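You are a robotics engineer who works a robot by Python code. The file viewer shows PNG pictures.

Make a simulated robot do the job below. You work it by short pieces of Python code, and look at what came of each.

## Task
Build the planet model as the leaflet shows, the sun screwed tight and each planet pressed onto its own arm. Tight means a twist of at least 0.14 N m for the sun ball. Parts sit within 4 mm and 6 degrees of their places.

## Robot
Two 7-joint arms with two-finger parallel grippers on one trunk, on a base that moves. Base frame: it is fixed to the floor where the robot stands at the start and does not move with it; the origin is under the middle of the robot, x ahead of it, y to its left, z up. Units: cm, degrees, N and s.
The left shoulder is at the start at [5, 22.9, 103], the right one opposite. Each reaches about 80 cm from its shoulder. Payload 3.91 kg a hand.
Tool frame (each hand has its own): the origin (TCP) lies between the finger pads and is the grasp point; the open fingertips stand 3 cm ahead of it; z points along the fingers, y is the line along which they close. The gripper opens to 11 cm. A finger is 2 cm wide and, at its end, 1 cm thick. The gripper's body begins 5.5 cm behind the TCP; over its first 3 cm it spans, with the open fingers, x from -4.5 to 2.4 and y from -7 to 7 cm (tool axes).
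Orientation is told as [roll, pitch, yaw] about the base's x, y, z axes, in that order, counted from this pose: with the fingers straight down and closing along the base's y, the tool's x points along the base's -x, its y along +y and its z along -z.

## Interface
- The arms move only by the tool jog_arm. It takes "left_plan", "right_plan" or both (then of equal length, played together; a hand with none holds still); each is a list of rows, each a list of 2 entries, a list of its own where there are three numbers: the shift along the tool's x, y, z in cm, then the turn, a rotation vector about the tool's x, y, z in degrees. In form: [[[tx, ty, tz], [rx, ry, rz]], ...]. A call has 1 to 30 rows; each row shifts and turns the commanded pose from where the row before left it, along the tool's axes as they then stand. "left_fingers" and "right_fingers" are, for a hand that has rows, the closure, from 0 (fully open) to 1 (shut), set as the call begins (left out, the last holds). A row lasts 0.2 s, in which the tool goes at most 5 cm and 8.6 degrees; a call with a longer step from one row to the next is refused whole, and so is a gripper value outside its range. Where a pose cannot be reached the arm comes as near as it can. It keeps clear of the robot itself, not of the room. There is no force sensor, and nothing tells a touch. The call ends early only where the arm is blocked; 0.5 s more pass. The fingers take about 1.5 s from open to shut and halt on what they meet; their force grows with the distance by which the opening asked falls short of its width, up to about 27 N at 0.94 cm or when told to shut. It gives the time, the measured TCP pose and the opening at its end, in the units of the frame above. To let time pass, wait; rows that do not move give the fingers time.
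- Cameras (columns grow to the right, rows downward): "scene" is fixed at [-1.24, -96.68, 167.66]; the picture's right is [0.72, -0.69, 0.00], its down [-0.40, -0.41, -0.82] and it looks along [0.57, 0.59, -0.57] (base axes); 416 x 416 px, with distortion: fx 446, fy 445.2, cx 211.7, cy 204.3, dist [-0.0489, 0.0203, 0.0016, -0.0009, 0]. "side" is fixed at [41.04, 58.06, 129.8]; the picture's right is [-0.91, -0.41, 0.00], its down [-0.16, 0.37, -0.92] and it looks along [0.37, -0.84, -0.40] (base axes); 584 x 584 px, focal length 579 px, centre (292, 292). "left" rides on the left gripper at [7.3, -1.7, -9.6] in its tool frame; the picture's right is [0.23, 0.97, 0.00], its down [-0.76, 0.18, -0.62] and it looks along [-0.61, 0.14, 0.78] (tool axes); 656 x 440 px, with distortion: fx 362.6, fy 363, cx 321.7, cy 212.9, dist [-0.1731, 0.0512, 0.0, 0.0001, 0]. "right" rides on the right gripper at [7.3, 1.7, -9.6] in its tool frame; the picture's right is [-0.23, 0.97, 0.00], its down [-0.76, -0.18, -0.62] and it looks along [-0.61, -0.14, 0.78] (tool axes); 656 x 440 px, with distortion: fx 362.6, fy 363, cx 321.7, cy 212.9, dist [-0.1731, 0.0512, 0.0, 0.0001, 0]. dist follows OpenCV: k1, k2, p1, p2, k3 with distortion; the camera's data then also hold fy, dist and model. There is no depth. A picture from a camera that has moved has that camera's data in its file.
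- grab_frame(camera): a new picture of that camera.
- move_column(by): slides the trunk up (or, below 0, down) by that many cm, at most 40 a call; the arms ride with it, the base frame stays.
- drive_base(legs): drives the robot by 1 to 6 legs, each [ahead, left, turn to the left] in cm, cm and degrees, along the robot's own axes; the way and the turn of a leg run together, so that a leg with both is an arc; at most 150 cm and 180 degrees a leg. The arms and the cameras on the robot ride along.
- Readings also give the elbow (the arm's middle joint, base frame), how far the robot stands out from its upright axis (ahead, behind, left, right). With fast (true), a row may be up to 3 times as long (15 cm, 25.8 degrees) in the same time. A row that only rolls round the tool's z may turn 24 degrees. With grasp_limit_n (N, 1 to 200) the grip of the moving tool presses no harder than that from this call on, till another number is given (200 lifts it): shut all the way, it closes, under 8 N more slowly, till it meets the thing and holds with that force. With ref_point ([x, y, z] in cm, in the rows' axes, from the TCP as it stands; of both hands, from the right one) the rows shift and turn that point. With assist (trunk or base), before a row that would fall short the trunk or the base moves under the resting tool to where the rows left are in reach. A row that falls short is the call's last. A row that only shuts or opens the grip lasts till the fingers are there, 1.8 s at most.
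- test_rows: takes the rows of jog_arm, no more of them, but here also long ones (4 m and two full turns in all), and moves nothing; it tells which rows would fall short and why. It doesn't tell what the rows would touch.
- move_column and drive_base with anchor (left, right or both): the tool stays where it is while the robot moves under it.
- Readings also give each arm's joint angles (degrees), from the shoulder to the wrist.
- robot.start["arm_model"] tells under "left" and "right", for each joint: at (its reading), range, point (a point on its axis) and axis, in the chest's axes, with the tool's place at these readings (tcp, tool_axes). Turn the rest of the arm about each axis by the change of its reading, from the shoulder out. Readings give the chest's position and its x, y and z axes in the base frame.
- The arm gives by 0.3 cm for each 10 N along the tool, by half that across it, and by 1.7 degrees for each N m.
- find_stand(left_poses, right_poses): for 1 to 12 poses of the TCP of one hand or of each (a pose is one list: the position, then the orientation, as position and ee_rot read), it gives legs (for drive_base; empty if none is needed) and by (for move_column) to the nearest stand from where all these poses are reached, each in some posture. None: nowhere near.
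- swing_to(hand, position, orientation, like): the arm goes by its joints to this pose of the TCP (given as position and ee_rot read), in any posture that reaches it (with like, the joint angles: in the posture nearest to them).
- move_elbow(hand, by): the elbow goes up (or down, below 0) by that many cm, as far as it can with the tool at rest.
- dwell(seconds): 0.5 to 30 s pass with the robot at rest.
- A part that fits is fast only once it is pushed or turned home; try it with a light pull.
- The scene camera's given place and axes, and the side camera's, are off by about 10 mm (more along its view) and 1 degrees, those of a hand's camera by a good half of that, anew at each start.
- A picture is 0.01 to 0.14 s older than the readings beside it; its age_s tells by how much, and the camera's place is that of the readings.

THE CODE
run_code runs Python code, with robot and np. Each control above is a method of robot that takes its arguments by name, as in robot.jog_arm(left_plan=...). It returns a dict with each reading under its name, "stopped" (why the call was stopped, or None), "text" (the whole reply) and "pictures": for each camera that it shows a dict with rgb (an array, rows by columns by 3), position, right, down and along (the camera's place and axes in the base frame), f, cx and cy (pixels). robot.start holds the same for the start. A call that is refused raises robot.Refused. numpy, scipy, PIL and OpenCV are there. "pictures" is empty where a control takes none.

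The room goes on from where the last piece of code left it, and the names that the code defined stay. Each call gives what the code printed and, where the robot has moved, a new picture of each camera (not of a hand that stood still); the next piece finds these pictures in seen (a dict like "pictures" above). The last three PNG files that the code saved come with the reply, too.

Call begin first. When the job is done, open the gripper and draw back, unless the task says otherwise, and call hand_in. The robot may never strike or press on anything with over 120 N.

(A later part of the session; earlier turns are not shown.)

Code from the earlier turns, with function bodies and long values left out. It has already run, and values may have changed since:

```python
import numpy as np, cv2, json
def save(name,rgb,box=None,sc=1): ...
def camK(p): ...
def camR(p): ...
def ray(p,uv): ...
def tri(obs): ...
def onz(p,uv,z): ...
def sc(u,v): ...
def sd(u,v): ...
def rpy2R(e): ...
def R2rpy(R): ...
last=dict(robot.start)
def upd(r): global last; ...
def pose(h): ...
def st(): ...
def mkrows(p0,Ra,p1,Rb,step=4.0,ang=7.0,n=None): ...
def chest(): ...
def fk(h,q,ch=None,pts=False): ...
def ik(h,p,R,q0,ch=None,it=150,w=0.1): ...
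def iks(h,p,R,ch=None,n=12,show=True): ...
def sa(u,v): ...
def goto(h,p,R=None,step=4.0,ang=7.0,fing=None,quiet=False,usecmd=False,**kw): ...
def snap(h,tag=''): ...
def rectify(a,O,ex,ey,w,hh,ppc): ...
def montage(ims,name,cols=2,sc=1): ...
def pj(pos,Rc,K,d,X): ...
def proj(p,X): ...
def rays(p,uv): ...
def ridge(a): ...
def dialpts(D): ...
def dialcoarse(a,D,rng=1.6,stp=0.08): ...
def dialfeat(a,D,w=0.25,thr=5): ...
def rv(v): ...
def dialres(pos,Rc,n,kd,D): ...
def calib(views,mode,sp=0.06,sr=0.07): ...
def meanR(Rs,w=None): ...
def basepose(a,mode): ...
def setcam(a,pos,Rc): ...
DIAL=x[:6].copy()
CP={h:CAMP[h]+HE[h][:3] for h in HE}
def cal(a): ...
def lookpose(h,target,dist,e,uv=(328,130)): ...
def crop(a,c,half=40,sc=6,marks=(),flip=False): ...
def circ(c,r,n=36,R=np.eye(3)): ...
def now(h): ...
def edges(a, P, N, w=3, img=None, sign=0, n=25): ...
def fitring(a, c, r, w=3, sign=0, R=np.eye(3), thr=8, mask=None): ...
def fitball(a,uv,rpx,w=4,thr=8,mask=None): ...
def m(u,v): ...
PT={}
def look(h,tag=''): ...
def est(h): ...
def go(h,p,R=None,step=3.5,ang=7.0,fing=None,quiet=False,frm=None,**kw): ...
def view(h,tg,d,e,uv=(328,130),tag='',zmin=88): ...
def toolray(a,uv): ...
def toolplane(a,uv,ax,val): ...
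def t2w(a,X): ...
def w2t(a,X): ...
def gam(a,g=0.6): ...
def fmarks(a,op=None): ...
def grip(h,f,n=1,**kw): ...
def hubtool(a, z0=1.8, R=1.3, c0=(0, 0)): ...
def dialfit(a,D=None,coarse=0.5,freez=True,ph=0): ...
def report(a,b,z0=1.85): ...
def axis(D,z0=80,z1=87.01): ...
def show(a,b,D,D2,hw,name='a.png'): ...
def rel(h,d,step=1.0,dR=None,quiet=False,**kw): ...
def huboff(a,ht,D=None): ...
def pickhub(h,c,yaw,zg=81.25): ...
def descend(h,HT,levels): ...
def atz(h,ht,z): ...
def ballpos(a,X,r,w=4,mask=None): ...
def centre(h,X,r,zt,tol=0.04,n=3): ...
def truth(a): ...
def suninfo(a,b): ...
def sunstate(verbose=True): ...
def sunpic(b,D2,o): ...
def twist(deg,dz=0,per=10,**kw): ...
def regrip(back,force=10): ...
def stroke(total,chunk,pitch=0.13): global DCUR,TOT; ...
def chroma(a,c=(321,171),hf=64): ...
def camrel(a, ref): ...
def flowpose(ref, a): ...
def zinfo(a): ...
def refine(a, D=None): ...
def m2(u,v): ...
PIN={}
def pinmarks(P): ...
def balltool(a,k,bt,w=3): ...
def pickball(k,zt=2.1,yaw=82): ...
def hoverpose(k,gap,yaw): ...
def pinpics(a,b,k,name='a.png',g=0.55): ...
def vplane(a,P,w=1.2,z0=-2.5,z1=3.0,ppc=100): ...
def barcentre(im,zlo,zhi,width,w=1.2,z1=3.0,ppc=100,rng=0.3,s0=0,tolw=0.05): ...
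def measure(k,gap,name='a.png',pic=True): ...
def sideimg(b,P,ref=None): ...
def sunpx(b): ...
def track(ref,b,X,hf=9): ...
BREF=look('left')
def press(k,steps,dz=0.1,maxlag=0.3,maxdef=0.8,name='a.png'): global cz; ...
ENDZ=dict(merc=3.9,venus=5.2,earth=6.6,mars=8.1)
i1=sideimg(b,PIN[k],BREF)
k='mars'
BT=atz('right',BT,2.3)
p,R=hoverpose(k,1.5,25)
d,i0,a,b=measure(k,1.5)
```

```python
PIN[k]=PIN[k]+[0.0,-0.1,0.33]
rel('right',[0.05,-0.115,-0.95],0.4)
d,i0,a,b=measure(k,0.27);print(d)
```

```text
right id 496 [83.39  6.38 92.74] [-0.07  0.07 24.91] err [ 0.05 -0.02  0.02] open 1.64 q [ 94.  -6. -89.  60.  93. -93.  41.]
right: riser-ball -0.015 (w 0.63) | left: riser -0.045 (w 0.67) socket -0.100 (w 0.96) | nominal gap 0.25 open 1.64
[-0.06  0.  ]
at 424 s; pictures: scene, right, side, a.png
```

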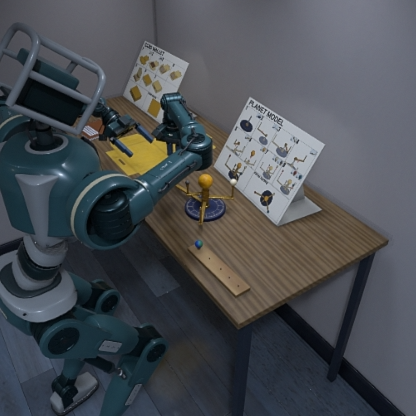

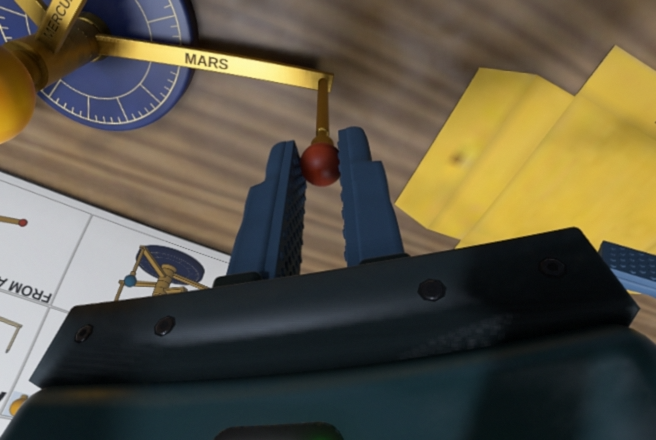

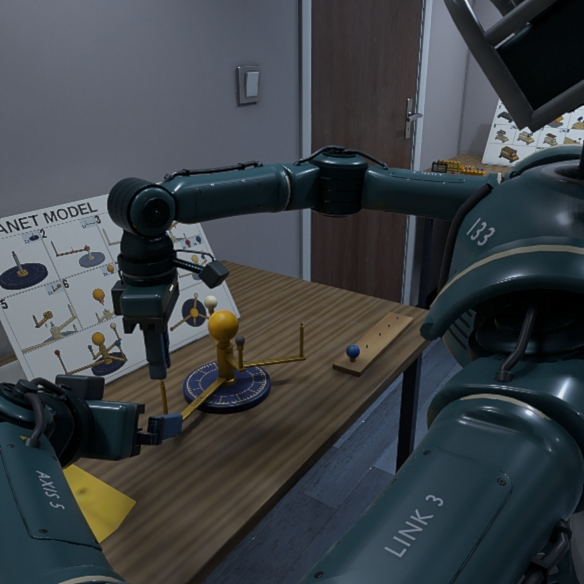

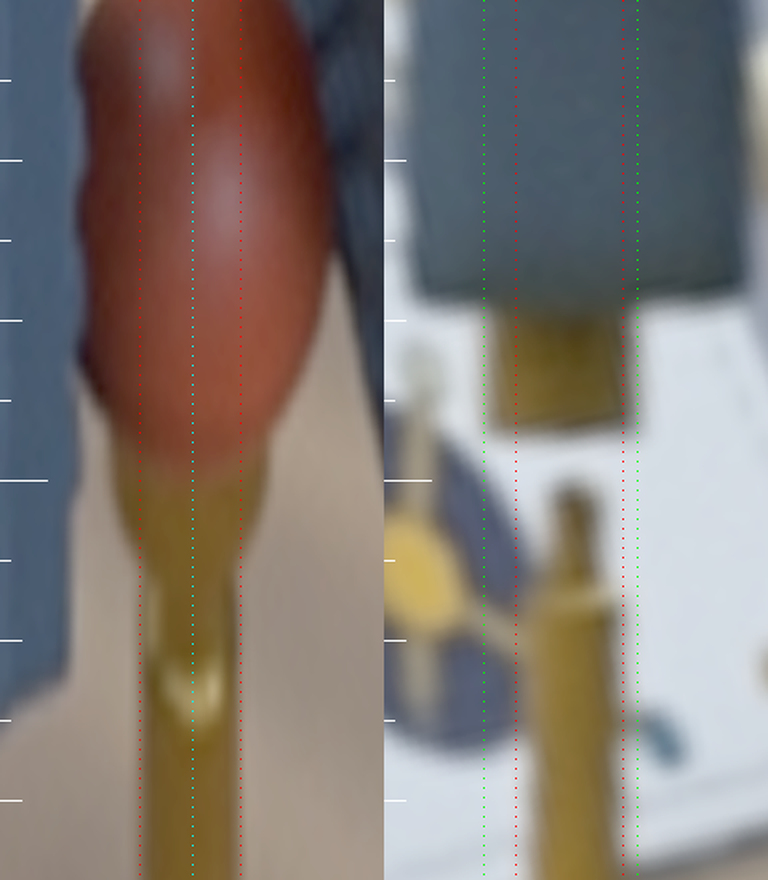

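```python
a=rel('right',[-0.07,-0.015,-0.1],0.4,quiet=True);BREF=look('left');z0=a['TP'][2];cz=0
save('b.png',sideimg(BREF,PIN[k]),None,1.6)
a,b=press(k,5,dz=0.2,maxlag=0.18,maxdef=0.3)
```

```text
cmd 0.20 moved 0.18 lag 0.02 end [-0.01 -0.  ] rel 0.18 [-0.13 -0.    2.42] sun px [-0.01  0.  ] cam dz 0.00
cmd 0.40 moved 0.45 lag -0.05 end [0.04 0.03] rel 0.48 [-0.12 -0.01  2.42] sun px [0.02 0.04] cam dz 0.00
cmd 0.60 moved 0.73 lag -0.13 end [0.06 0.04] rel 0.77 [-0.15 -0.01  2.45] sun px [0.   0.02] cam dz -0.00
cmd 0.80 moved 0.87 lag -0.07 end [0.06 0.05] rel 0.91 [-0.11 -0.    2.4 ] sun px [-0.03  0.01] cam dz 0.00
cmd 1.00 moved 0.95 lag 0.05 end [ 0.08 -0.09] rel 0.86 [-0.11 -0.    2.4 ] sun px [-0.01 -0.  ] cam dz -0.00
at 428 s; pictures: scene, right, side, b.png, a.png
```

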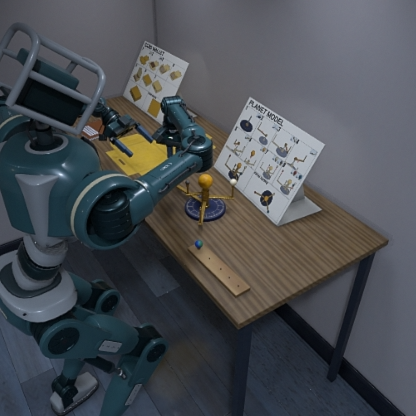

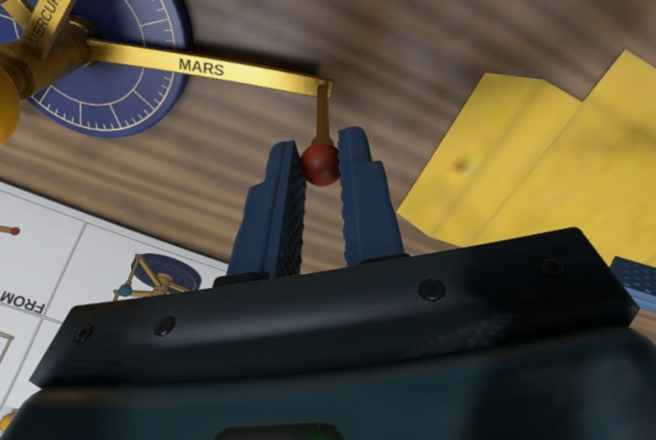

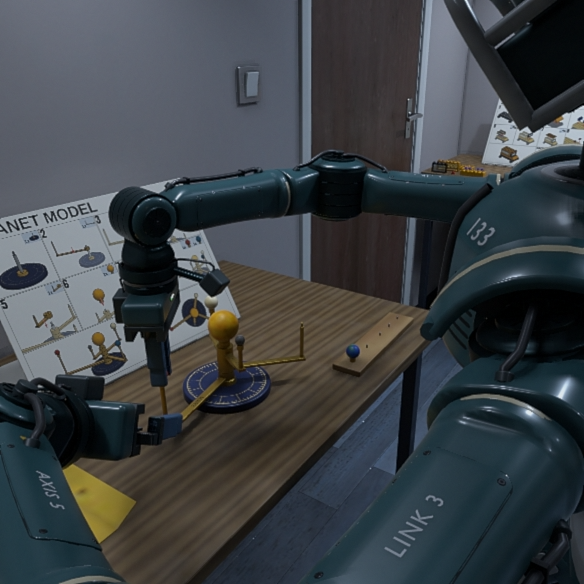

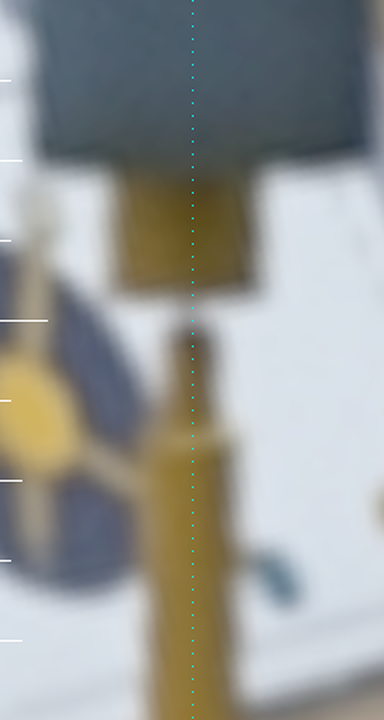

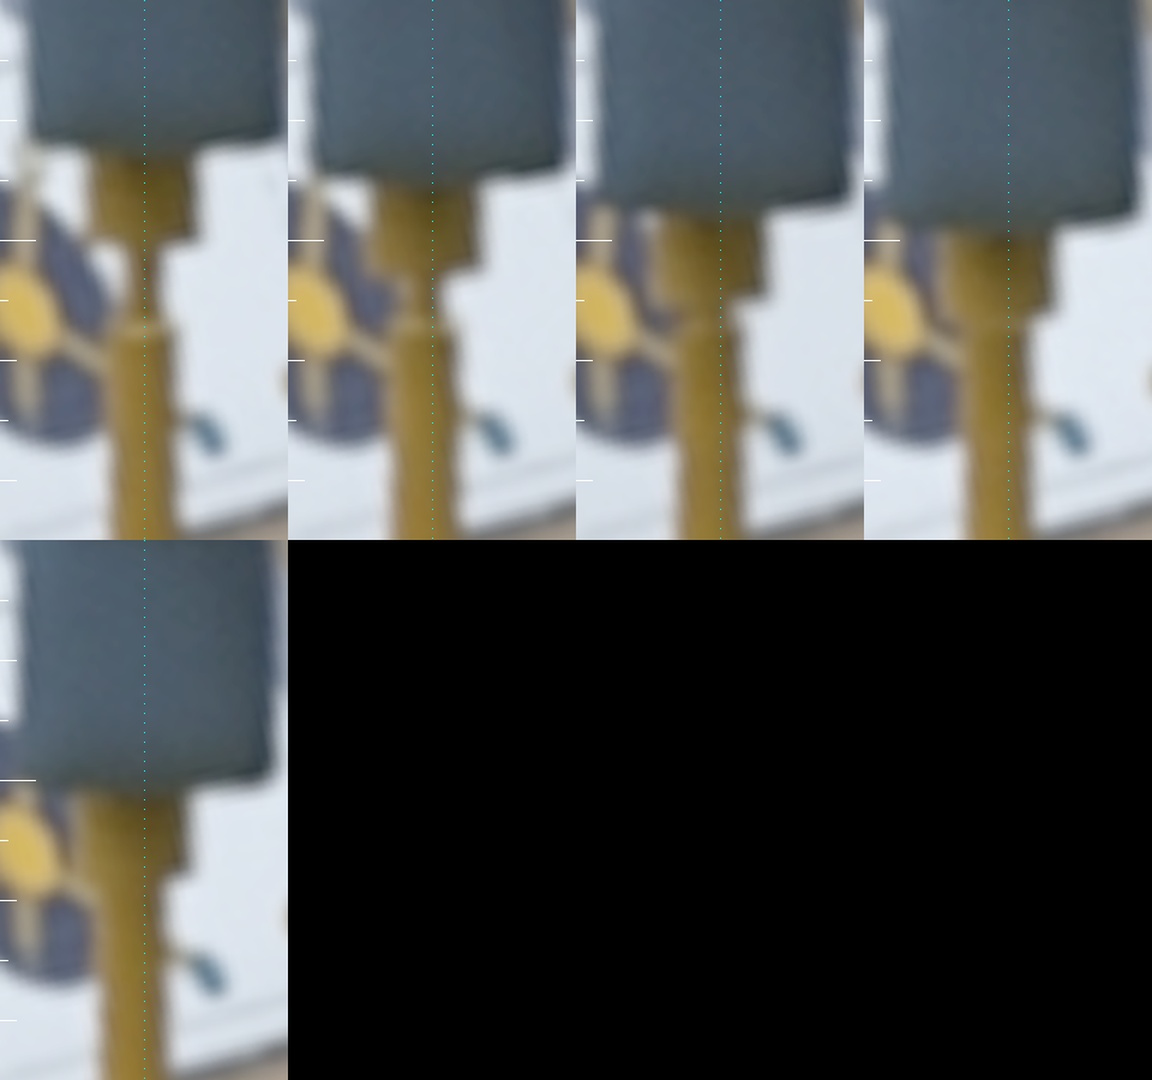

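```python
s0=sunpx(BREF)
for i in range(9):
    a,b=press(k,1,dz=0.12,maxlag=0.28,maxdef=0.9)
    if np.linalg.norm(sunpx(b)-s0)>0.9 or cz-(z0-a['TP'][2])>0.28 or track(BREF,b,PIN[k]-[0,0,ENDZ[k]])[1]<-0.9: break
montage([crop(gam(x,0.7),DIAL[:3]+[0,6,4],(90,70),4,flip=True) for x in(BREF,b)],'b.png',2)
```

```text
cmd 1.12 moved 1.01 lag 0.11 end [ 0.07 -0.15] rel 0.86 [-0.11  0.    2.39] sun px [-0.01 -0.07] cam dz -0.00
cmd 1.24 moved 1.16 lag 0.08 end [ 0.04 -0.27] rel 0.89 [-0.12 -0.    2.41] sun px [ 0.05 -0.  ] cam dz -0.00
cmd 1.36 moved 1.23 lag 0.13 end [ 0.06 -0.39] rel 0.84 [-0.1   0.    2.38] sun px [ 0.08 -0.1 ] cam dz 0.00
cmd 1.48 moved 1.35 lag 0.13 end [ 0.05 -0.44] rel 0.91 [-0.11  0.    2.38] sun px [ 0.09 -0.18] cam dz 0.00
cmd 1.60 moved 1.35 lag 0.25 end [ 0.05 -0.51] rel 0.84 [-0.11  0.    2.38] sun px [ 0.16 -0.08] cam dz 0.00
cmd 1.72 moved 1.45 lag 0.27 end [ 0.06 -0.62] rel 0.82 [-0.1   0.    2.36] sun px [ 0.17 -0.12] cam dz 0.00
cmd 1.84 moved 1.41 lag 0.43 end [ 0.1  -0.68] rel 0.73 [-0.1   0.    2.37] sun px [ 0.17 -0.18] cam dz 0.09
at 432 s; pictures: scene, right, side, a.png, b.png
```

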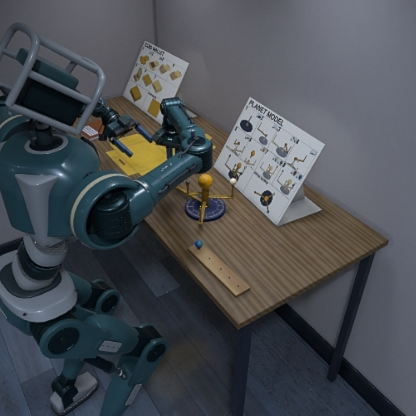

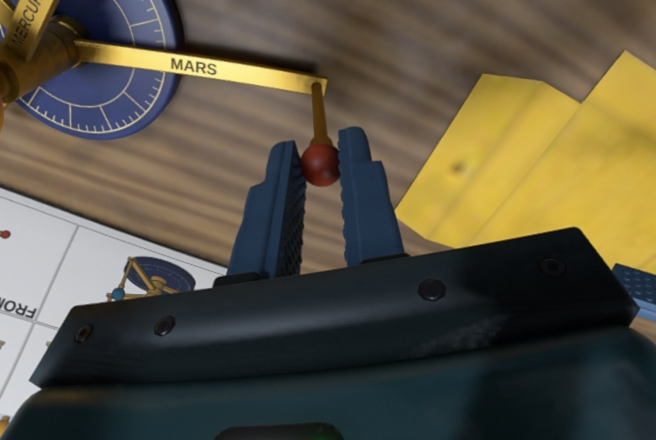

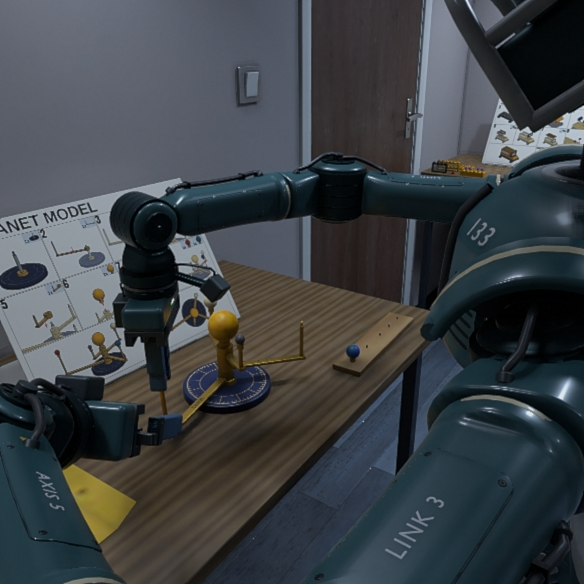

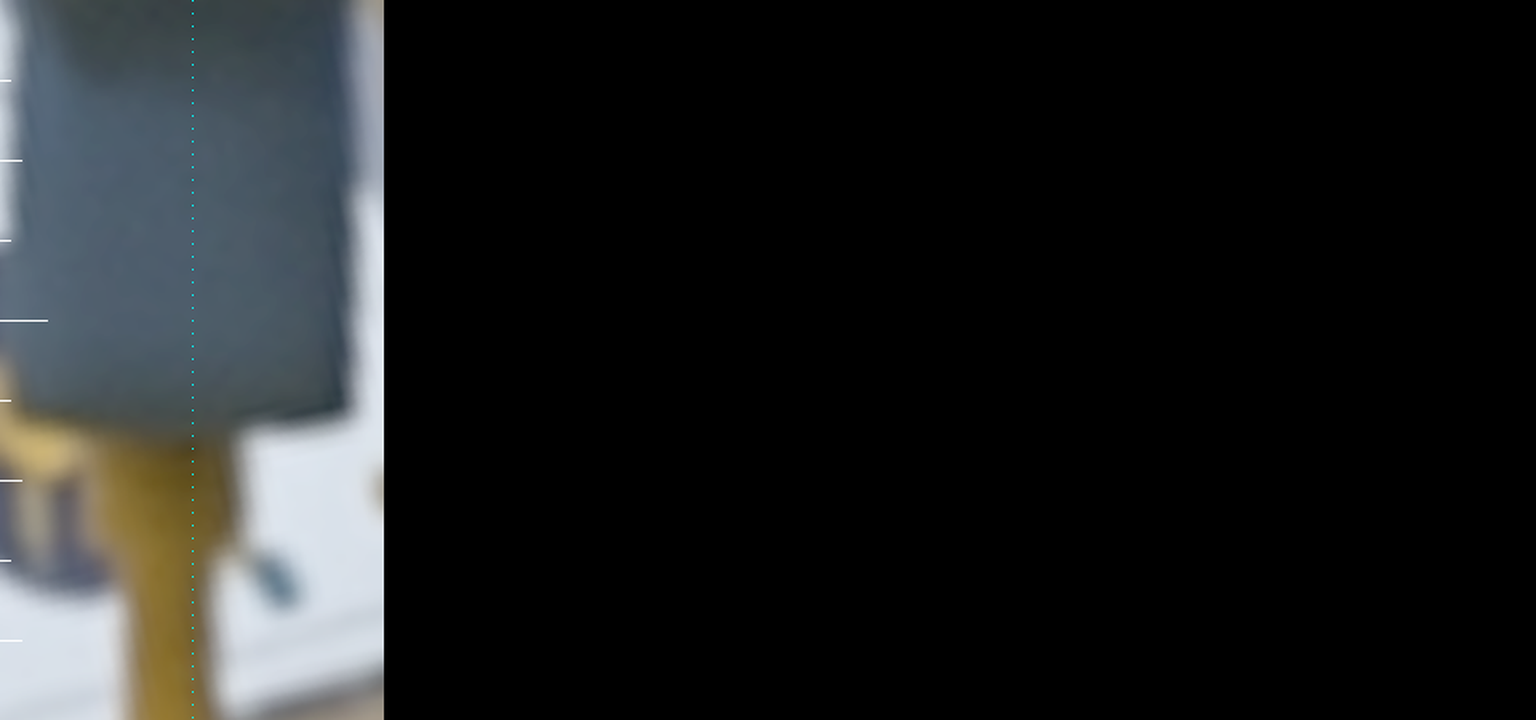

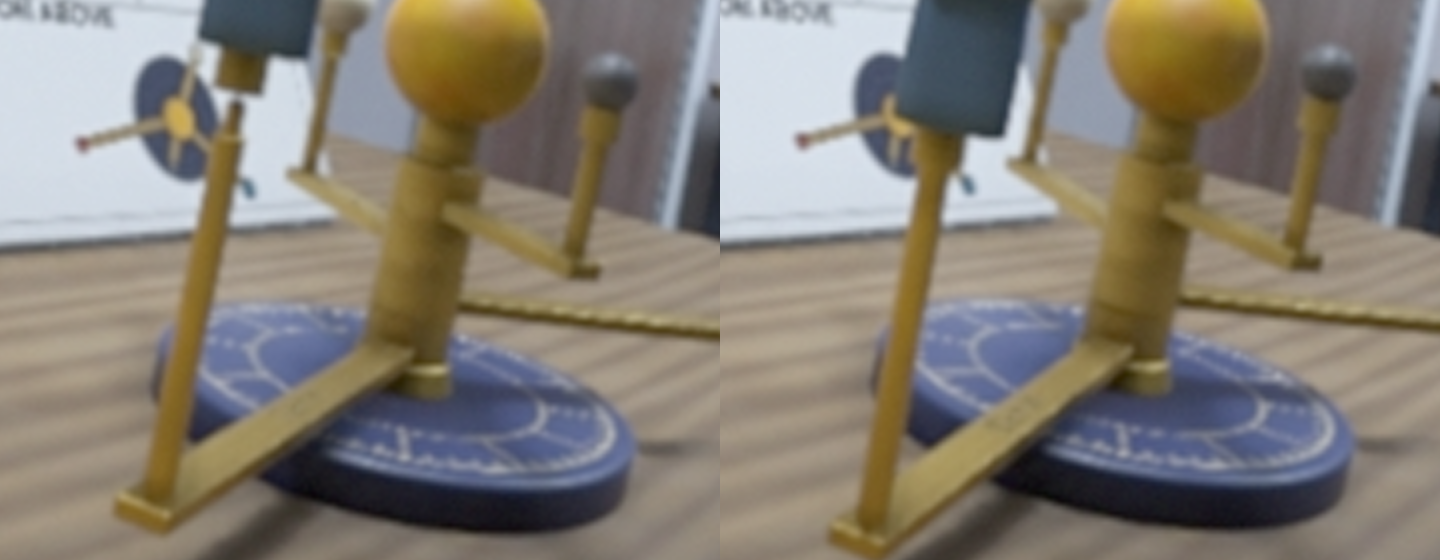

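```python
a,b=press(k,3,dz=-0.3)
for i in range(4):
    a,b=press(k,1,dz=-0.11)
    if cz-(z0-a['TP'][2])<-0.17: break
```

```text
cmd 1.54 moved 1.35 lag 0.19 end [ 0.09 -0.53] rel 0.82 [-0.11 -0.    2.38] sun px [ 0.09 -0.16] cam dz 0.08
cmd 1.24 moved 1.16 lag 0.08 end [ 0.03 -0.32] rel 0.85 [-0.15 -0.01  2.43] sun px [ 0.06 -0.13] cam dz 0.08
cmd 0.94 moved 0.89 lag 0.05 end [ 0.05 -0.04] rel 0.85 [-0.13 -0.01  2.41] sun px [ 0.   -0.04] cam dz 0.08
cmd 0.83 moved 0.82 lag 0.01 end [0.03 0.06] rel 0.88 [-0.12 -0.    2.38] sun px [-0.01 -0.02] cam dz 0.08
cmd 0.72 moved 0.77 lag -0.05 end [0.03 0.16] rel 0.93 [-0.11 -0.    2.38] sun px [-0.01  0.04] cam dz 0.05
cmd 0.61 moved 0.63 lag -0.02 end [0.07 0.24] rel 0.86 [-0.11 -0.    2.37] sun px [-0.04 -0.  ] cam dz 0.05
cmd 0.50 moved 0.52 lag -0.02 end [0.12 0.42] rel 0.94 [-0.13 -0.01  2.4 ] sun px [-0.13 -0.05] cam dz 0.04
at 437 s; pictures: scene, right, side, a.png
```

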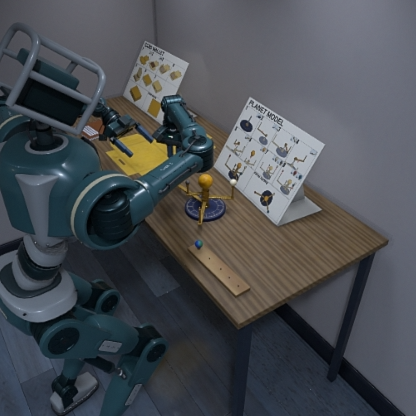

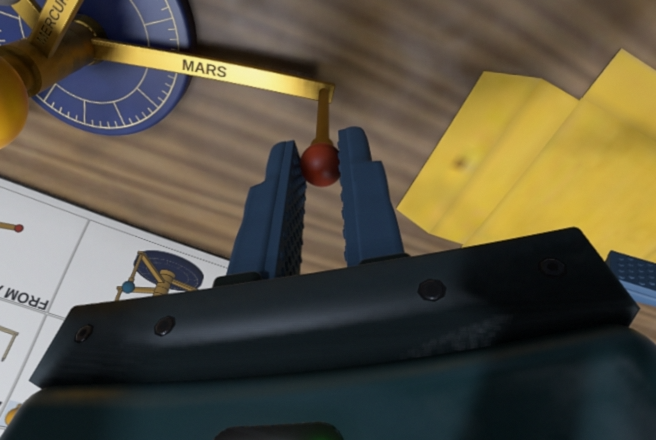

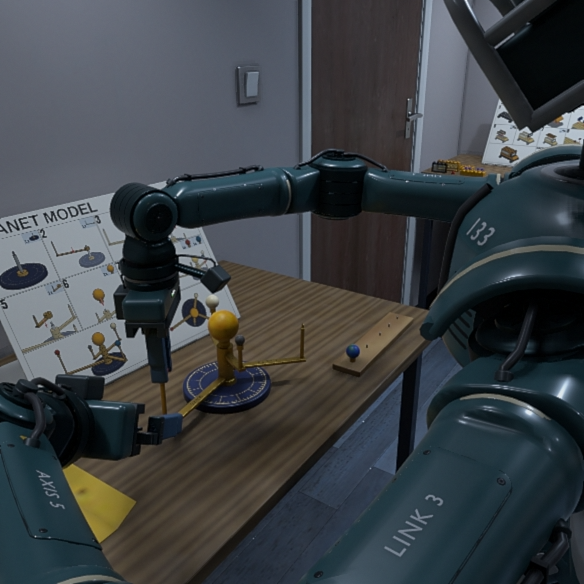

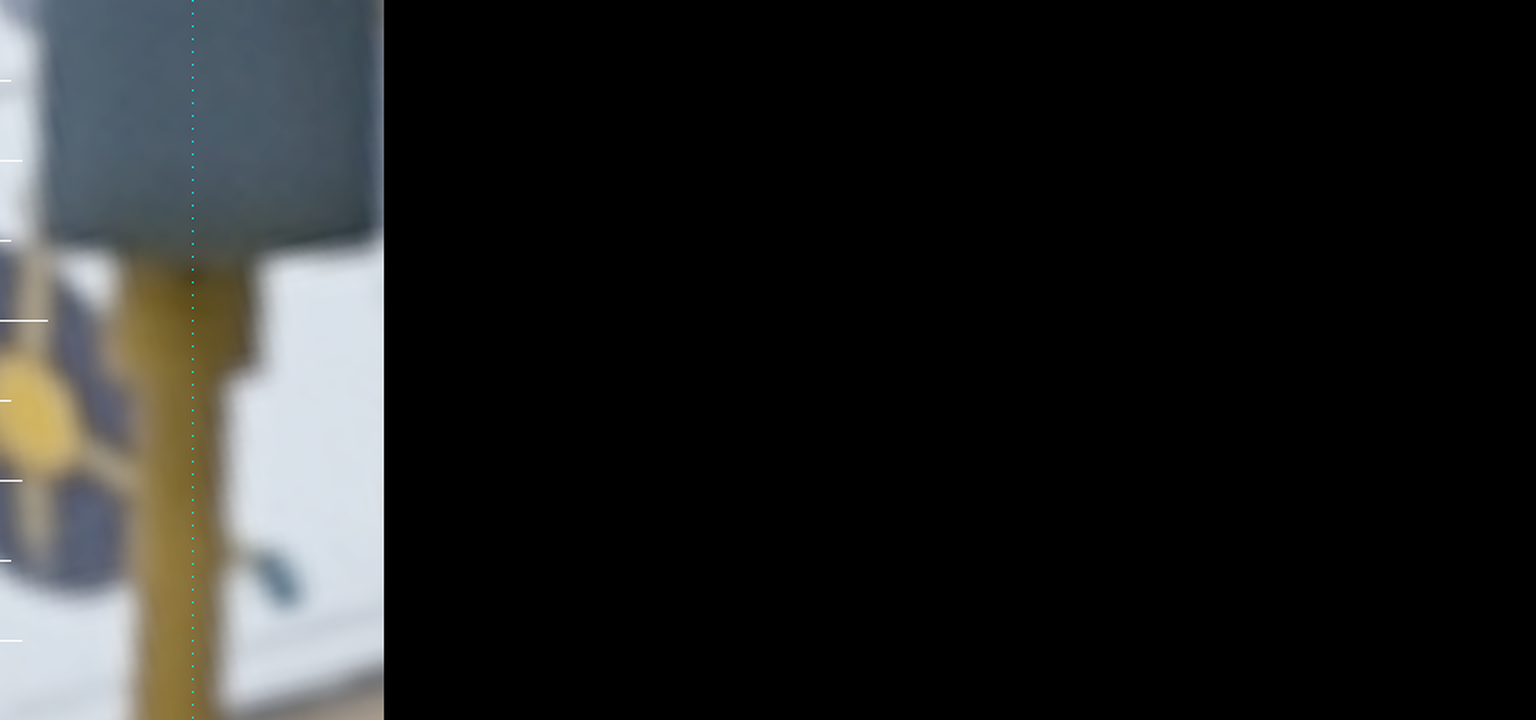

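```python
a,b=press(k,1,dz=0.35,maxlag=1)
grip('right',0.68);a=rel('right',[0,0,7],1.5);b=look('left')
print(track(BREF,b,PIN[k]-[0,0,ENDZ[k]]),b['TP']-BREF['TP'])
save('b.png',crop(gam(b,0.7),DIAL[:3]+[0,6,6],(110,80),5,flip=True));save('a.png',sideimg(b,PIN[k],BREF),None,1.6)
k='earth'
go('right',[76,-12,100],[0,0,50]);go('left',[80,24,101],[0,-58,-85])
r=upd(robot.drive_base(legs=[[-4,-8,0]]));st()
a=go('right',[*PT[k][:2],94],[0,0,82],fing=0.6)
a=go('right',[*PT[k][:2],88],[0,0,82],step=2)
```

```text
cmd 0.85 moved 0.79 lag 0.06 end [0.15 0.15] rel 0.94 [-0.13 -0.01  2.4 ] sun px [-0.06 -0.06] cam dz 0.05
right grip 0.68 open 3.57 id 541 [83.34  6.36 91.83]
right id 542 [83.37  6.44 98.91] [-0.12 -0.11 25.08] err [0.03 0.08 0.08] open 3.57 q [ 99.  -7. -84.  58.  95. -99.  40.]
[0.12 0.  ] [-0.04 -0.03  0.02]
right id 544 [ 75.84 -12.26 100.  ] [ 0.15 -0.37 49.79] err [-0.16 -0.26  0.  ] open 3.57 q [  98.   32.  -80.  104.  100. -102.   24.]
left id 546 [ 80.04  24.17 100.88] [ -0.37 -58.   -84.84] err [ 0.04  0.17 -0.12] open 10.99 q [ 82.  72. -75.  95. -39.  72. 112.]
left [75.94, 15.99, 101.07] [-0.2, -58.0, -85.0] open 10.99 q [82.1, 72.5, -74.8, 94.8, -39.1, 71.9, 112.0] elb [46.48, 41.73, 106.78]
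right [71.69, -20.2, 99.94] [0.1, -0.1, 49.7] open 3.57 q [98.1, 31.6, -79.6, 104.0, 100.5, -102.2, 24.1] elb [61.8, -47.74, 112.2]
t 444.2 base [30.13, -10.12, -0.4] chest [29.83, -10.13, 107.92] [-30.0, 20.3] [53.0, 29.5, 57.9, 43.6]
right id 548 [ 67.   -23.41  94.06] [ 0.14  0.16 82.25] err [-0.04 -0.01  0.06] open 4.37 q [ 90.  41. -80. 120.  95. -99.  -4.]
right id 549 [ 67.11 -23.42  87.87] [ 0.04 -0.05 82.  ] err [ 0.07 -0.02 -0.13] open 4.37 q [ 84.  42. -86. 120.  86. -92.  -4.]
at 448 s; pictures: scene, right, left, side, b.png, a.png
```

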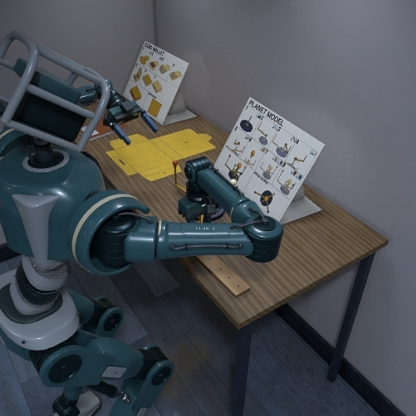

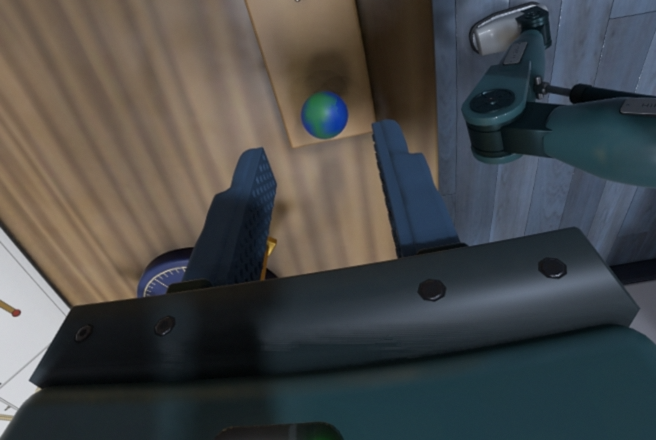

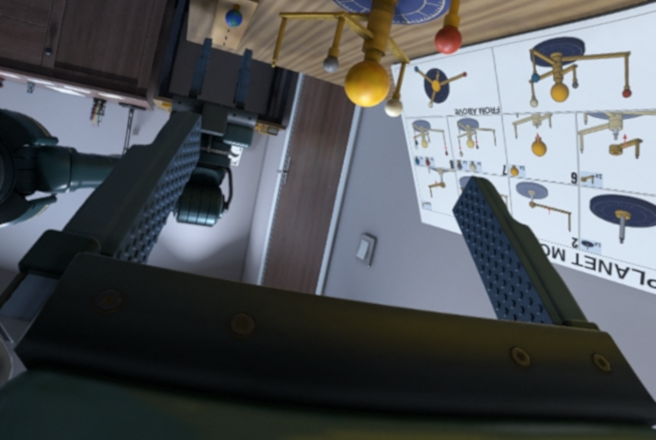

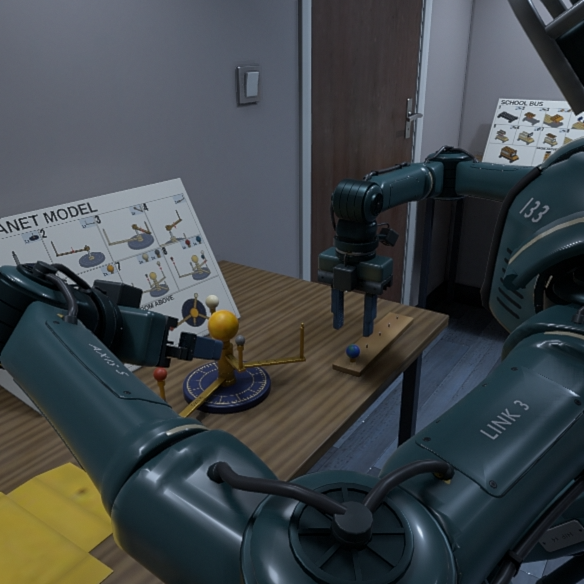

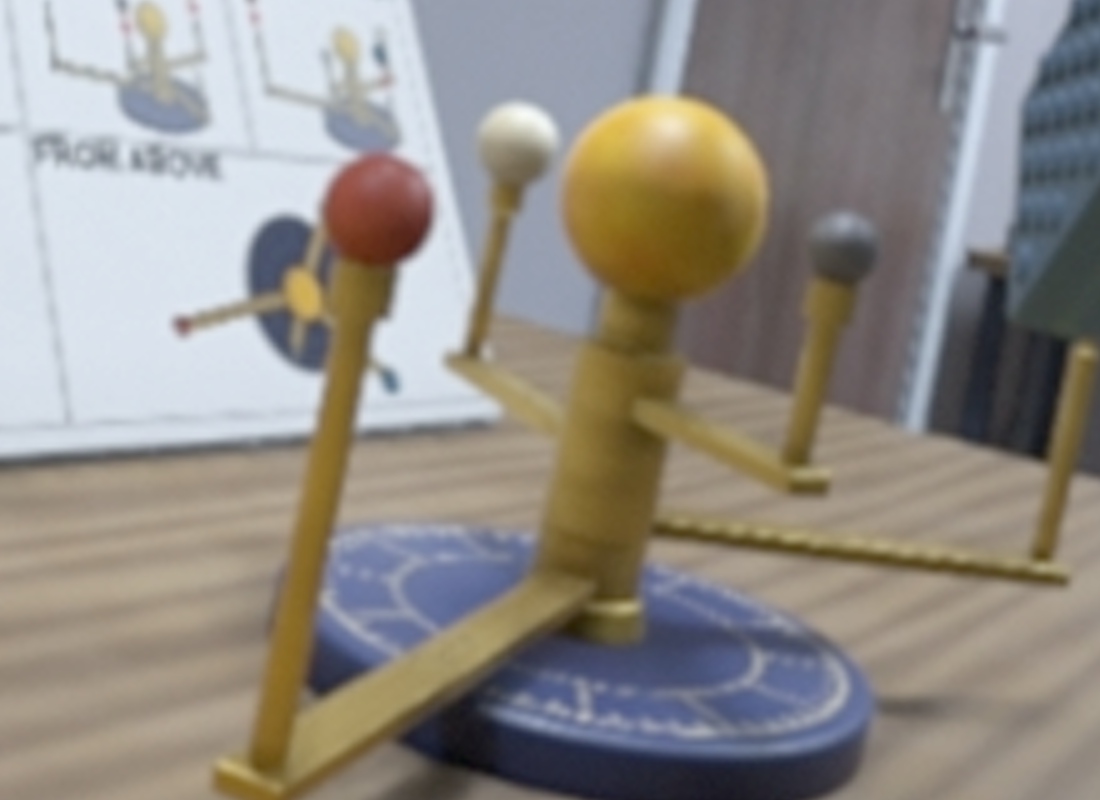

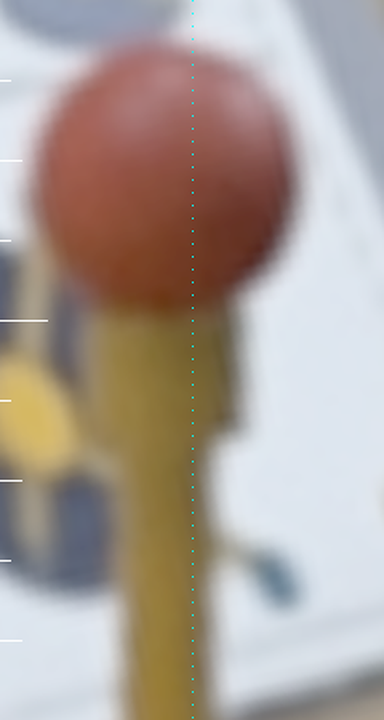

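```python
a,BT,b0=pickball(k,2.2)
for yaw in(-92,-80,-70):
    p,R=lookpose('left',PIN[k],30,[0,-55,yaw],(328,120));print(p,p+R@CP['left'],p+R@[0,6.5,3],p+R@[0,-6.5,3],ik('left',p,R,last['left_joint angles']))
```

```text
found [ 66.92 -23.5   81.15] 0.07847074102976064
right id 551 [ 66.92 -23.46  83.35] [ 0.07  0.01 82.01] err [0.   0.04 0.01] open 4.37 q [ 79.  42. -89. 120.  80. -89.  -4.]
ball in tool [-0.12 -0.07  2.36] 0.08
ball in tool [0.02 0.04 2.27] 0.08
right grip 1.0 open 2.3 id 553 [ 67.   -23.38  83.24]
(array([0.07, 0.01, 2.25]), np.float64(0.11434682949333044))
right grip 1.0 open 2.26 id 554 [ 67.   -23.38  83.24]
[0.07 0.   2.26] 0.16443726376865792
right id 555 [ 66.95 -23.35  85.03] [ 0.06 -0.02 81.6 ] err [-0.04  0.03  0.19] open 2.26 q [ 80.  42. -87. 120.  82. -90.  -4.]
(array([0.08, 0.  , 2.24]), np.float64(0.1056449530556986))
right id 556 [ 67.03 -23.2   91.06] [ 0.08 -0.02 81.59] err [0.08 0.15 0.03] open 2.26 q [ 87.  41. -83. 120.  90. -96.  -3.]
[0.08 0.   2.23] 0.14148352716972318
[73.22 -0.13 94.39] [71.23 12.07 93.99] [79.63 -2.82 92.67] [66.64 -2.36 92.67] (array([ 82.33,  57.39, -86.08, 108.45, -51.16,  50.77, 122.76]), np.float64(2.8030438127152556e-14), np.float64(3.188076576991464e-14))
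[69.67 -0.59 94.39] [65.19 10.93 93.99] [76.5  -1.89 92.67] [63.7  -4.14 92.67] (array([ 88.38,  64.48, -94.43, 124.14, -65.45,  35.57, 144.57]), np.float64(1.4321446692197794e-14), np.float64(2.1510157223865584e-14))
[66.84 -1.53 94.39] [60.43  9.03 93.99] [73.79 -1.62 92.67] [61.57 -6.07 92.67] (array([  30.06,   49.09,  -28.57,  135.88, -102.77,   65.19,  171.  ]), np.float64(0.0002656313788334546), np.float64(0.874677767522051))
at 454 s; pictures: scene, right, side, a.png
```

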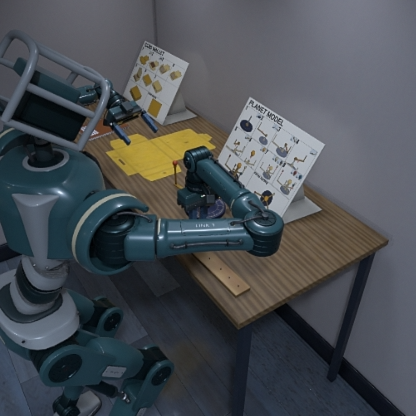

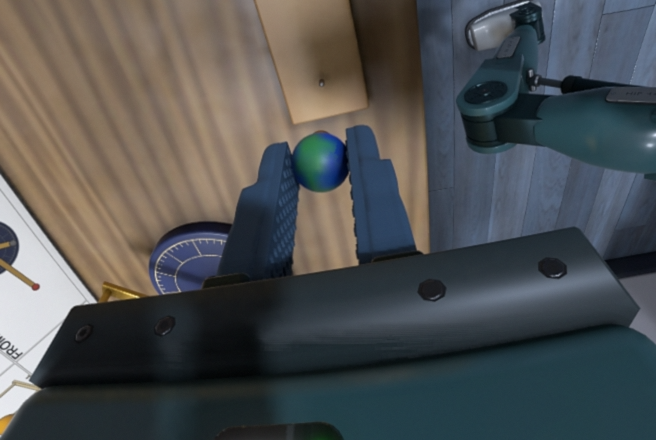

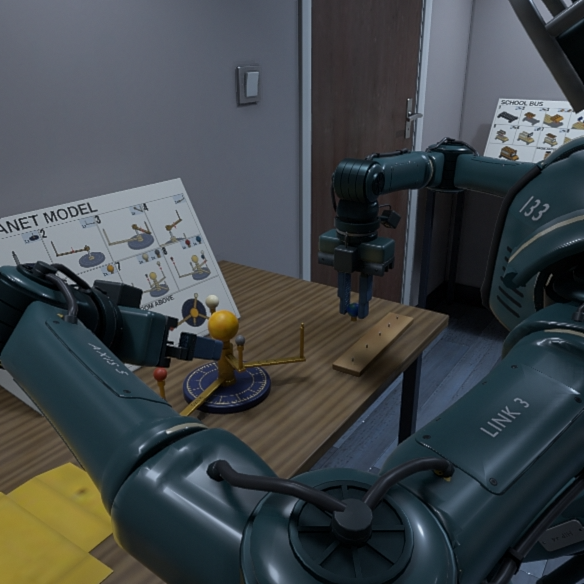

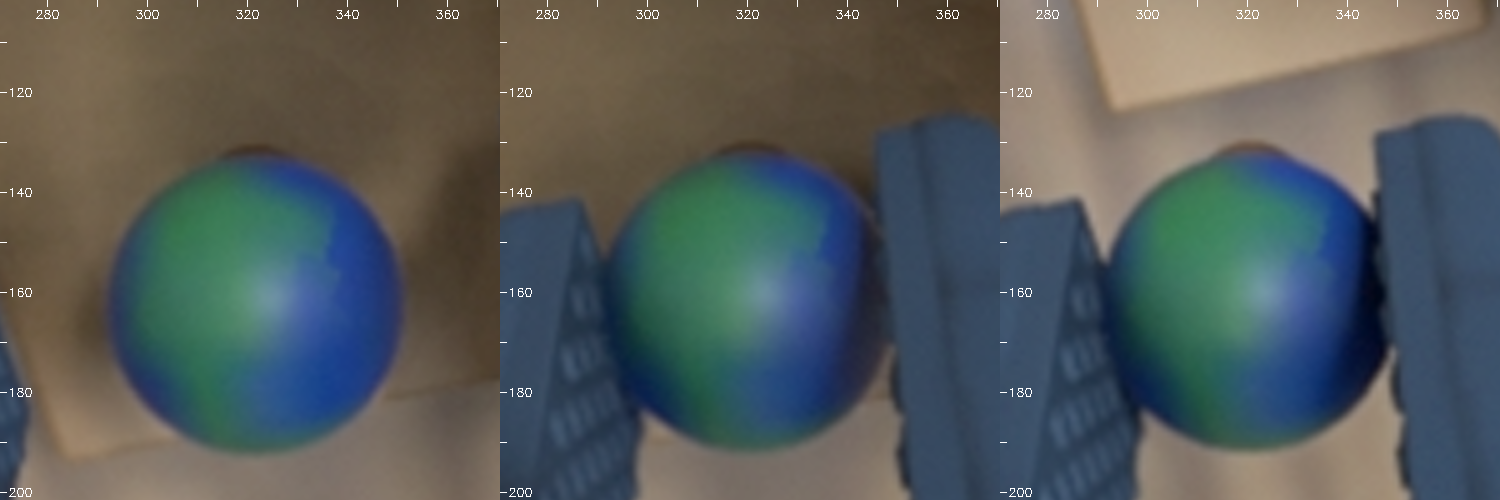

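```python
BT=atz('right',BT,2.18)
rel('right',[0,-1,7],2.5,quiet=True)
p,R=lookpose('left',PIN[k],31,[0,-56,-81],(328,120));print(p)
go('left',p+[0,5,5],R);b=go('left',p,R,step=2.5)
p,R=hoverpose(k,5,10);go('right',p,R,step=3)
p,R=hoverpose(k,1.8,10);a=go('right',p,R,step=1.5)
d,i0,a,b=measure(k,1.8);print(d)
```

```text
[69.68  0.53 94.27]
left id 559 [69.7   5.55 99.32] [  0.16 -56.21 -81.24] err [0.02 0.02 0.05] open 10.99 q [ 82.  74. -77. 122. -53.  50. 134.]
left id 560 [69.53  0.64 94.06] [ -0.   -56.18 -81.11] err [-0.15  0.12 -0.22] open 10.99 q [ 77.  66. -83. 123. -65.  40. 140.]
right id 562 [ 73.57 -17.18  97.16] [ 0.2  -0.41 10.25] err [-0.17  0.05  0.  ] open 2.26 q [ 95.  26. -82.  99.  96. -99.  63.]
right id 563 [ 73.89 -17.36  93.9 ] [-0.29  0.25  9.68] err [ 0.15 -0.13 -0.06] open 2.26 q [ 94.  26. -85.  99.  95. -96.  63.]
right: riser-ball -0.250 (w 0.64) | left: riser 0.065 (w 0.63) socket -0.100 (w 0.92) | nominal gap 1.74 open 2.26
[-0.25  0.27]
at 462 s; pictures: scene, right, left, side, a.png
```

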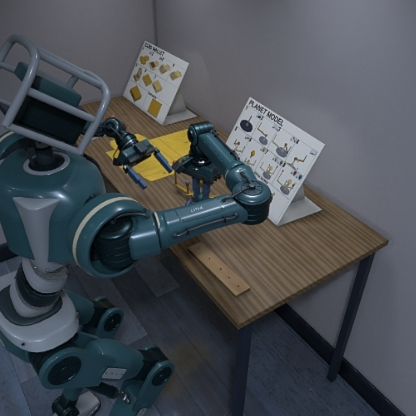

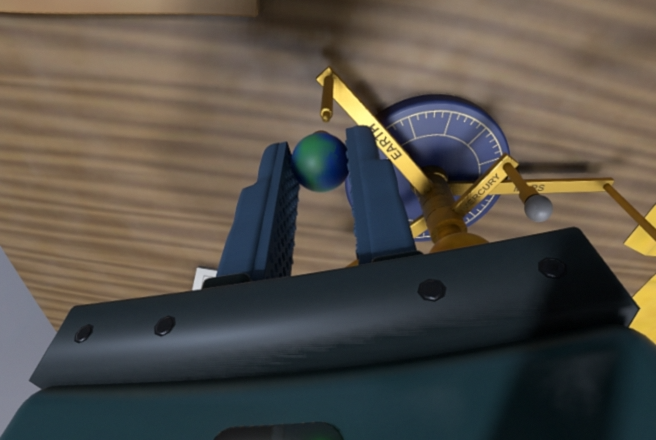

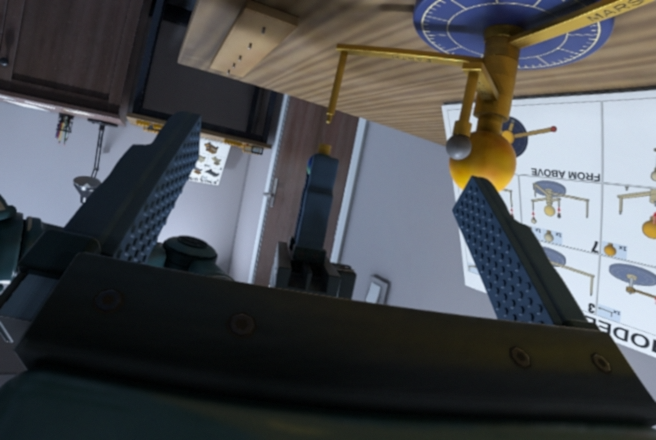

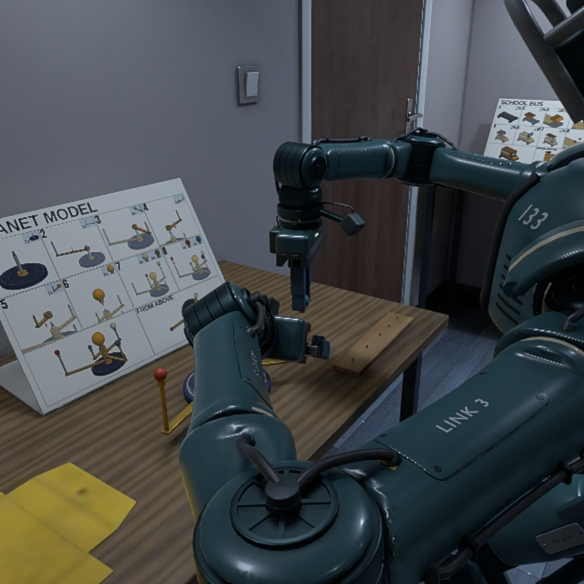

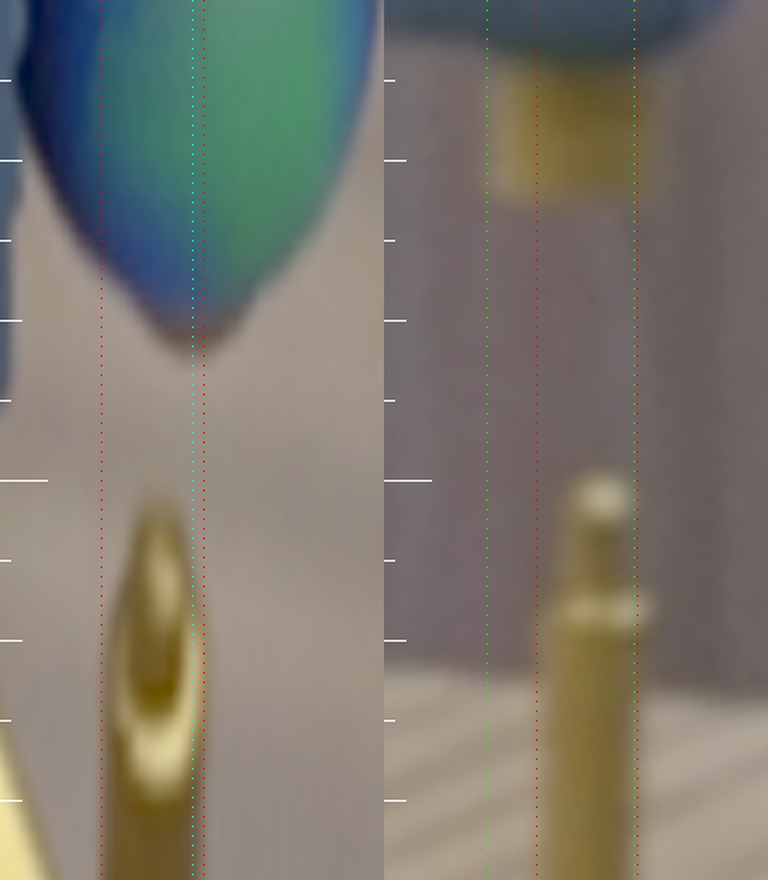

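```python
PIN[k]=PIN[k]+[-0.13,0.03,0]
rel('right',[-0.22,0.22,-1.3],0.4)
d,i0,a,b=measure(k,0.4);print(d)
```

```text
right id 566 [ 73.69 -17.02  92.58] [-0.31  0.28  9.8 ] err [ 0.02  0.12 -0.01] open 2.26 q [ 93.  26. -86. 100.  93. -95.  64.]
right: riser-ball -0.040 (w 0.62) | left: riser -0.040 (w 0.64) socket -0.130 (w 0.90) | nominal gap 0.42 open 2.26
[-0.11  0.05]
at 463 s; pictures: scene, right, side, a.png
```

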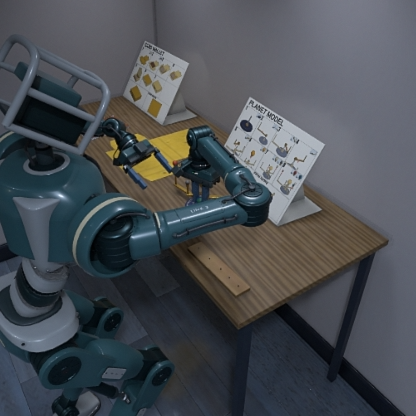

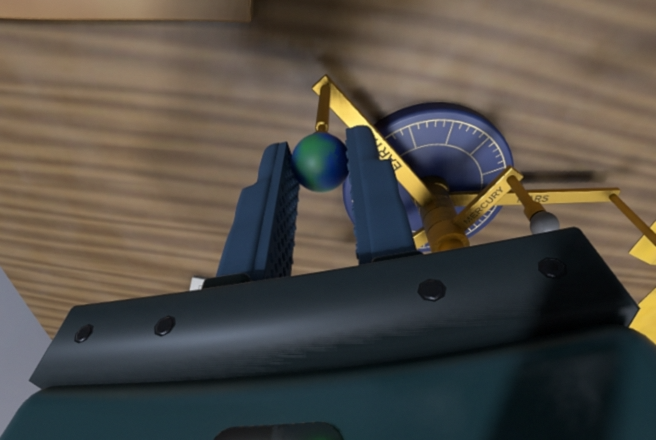

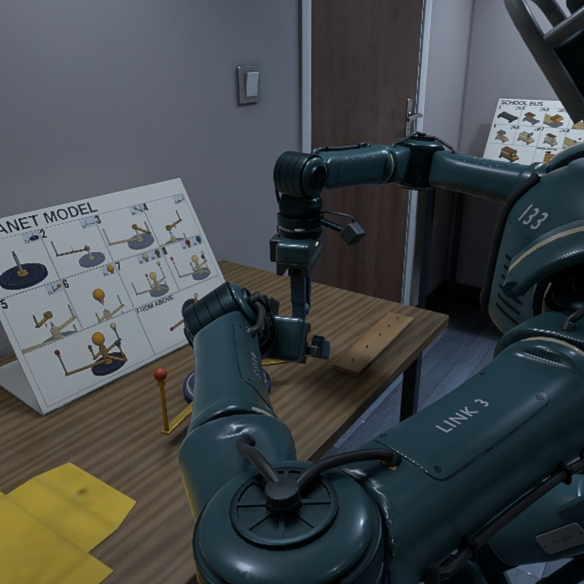

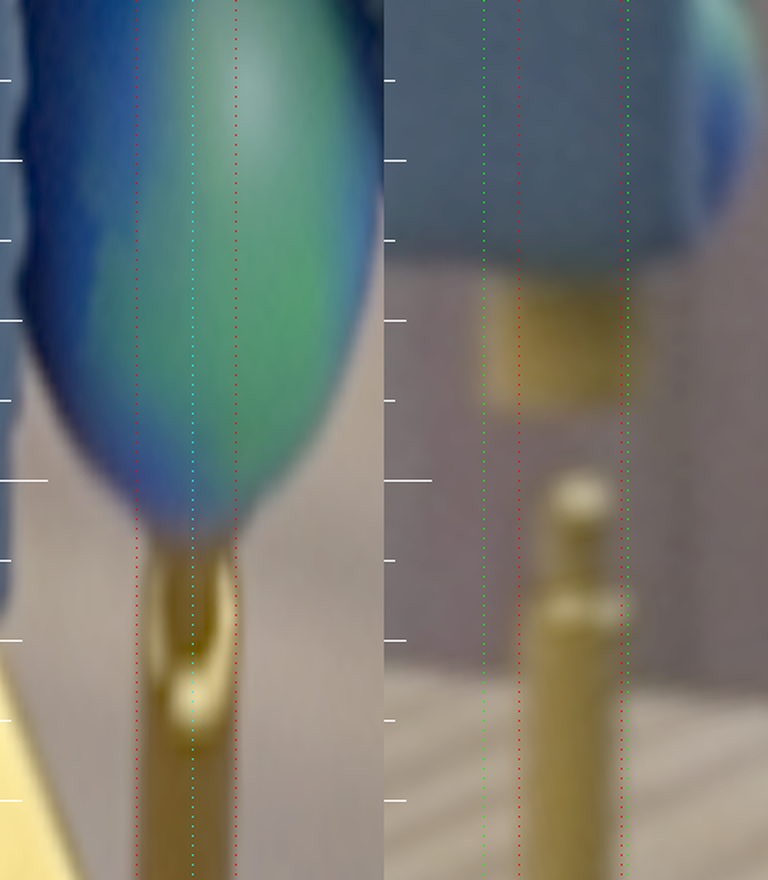

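```python
rel('right',[-0.09,0.0,-0.25],0.4)
d,i0,a,b=measure(k,0.17);print(d)
```

```text
right id 569 [ 73.5  -17.09  92.4 ] [-0.29  0.22  9.81] err [-0.1  -0.06  0.07] open 2.26 q [ 92.  26. -86. 100.  93. -95.  64.]
right: riser-ball -0.110 (w 0.60) | left: riser -0.060 (w 0.60) socket 0.090 (w 0.96) | nominal gap 0.24 open 2.26
[0.13 0.1 ]
at 463 s; pictures: scene, side, a.png
```

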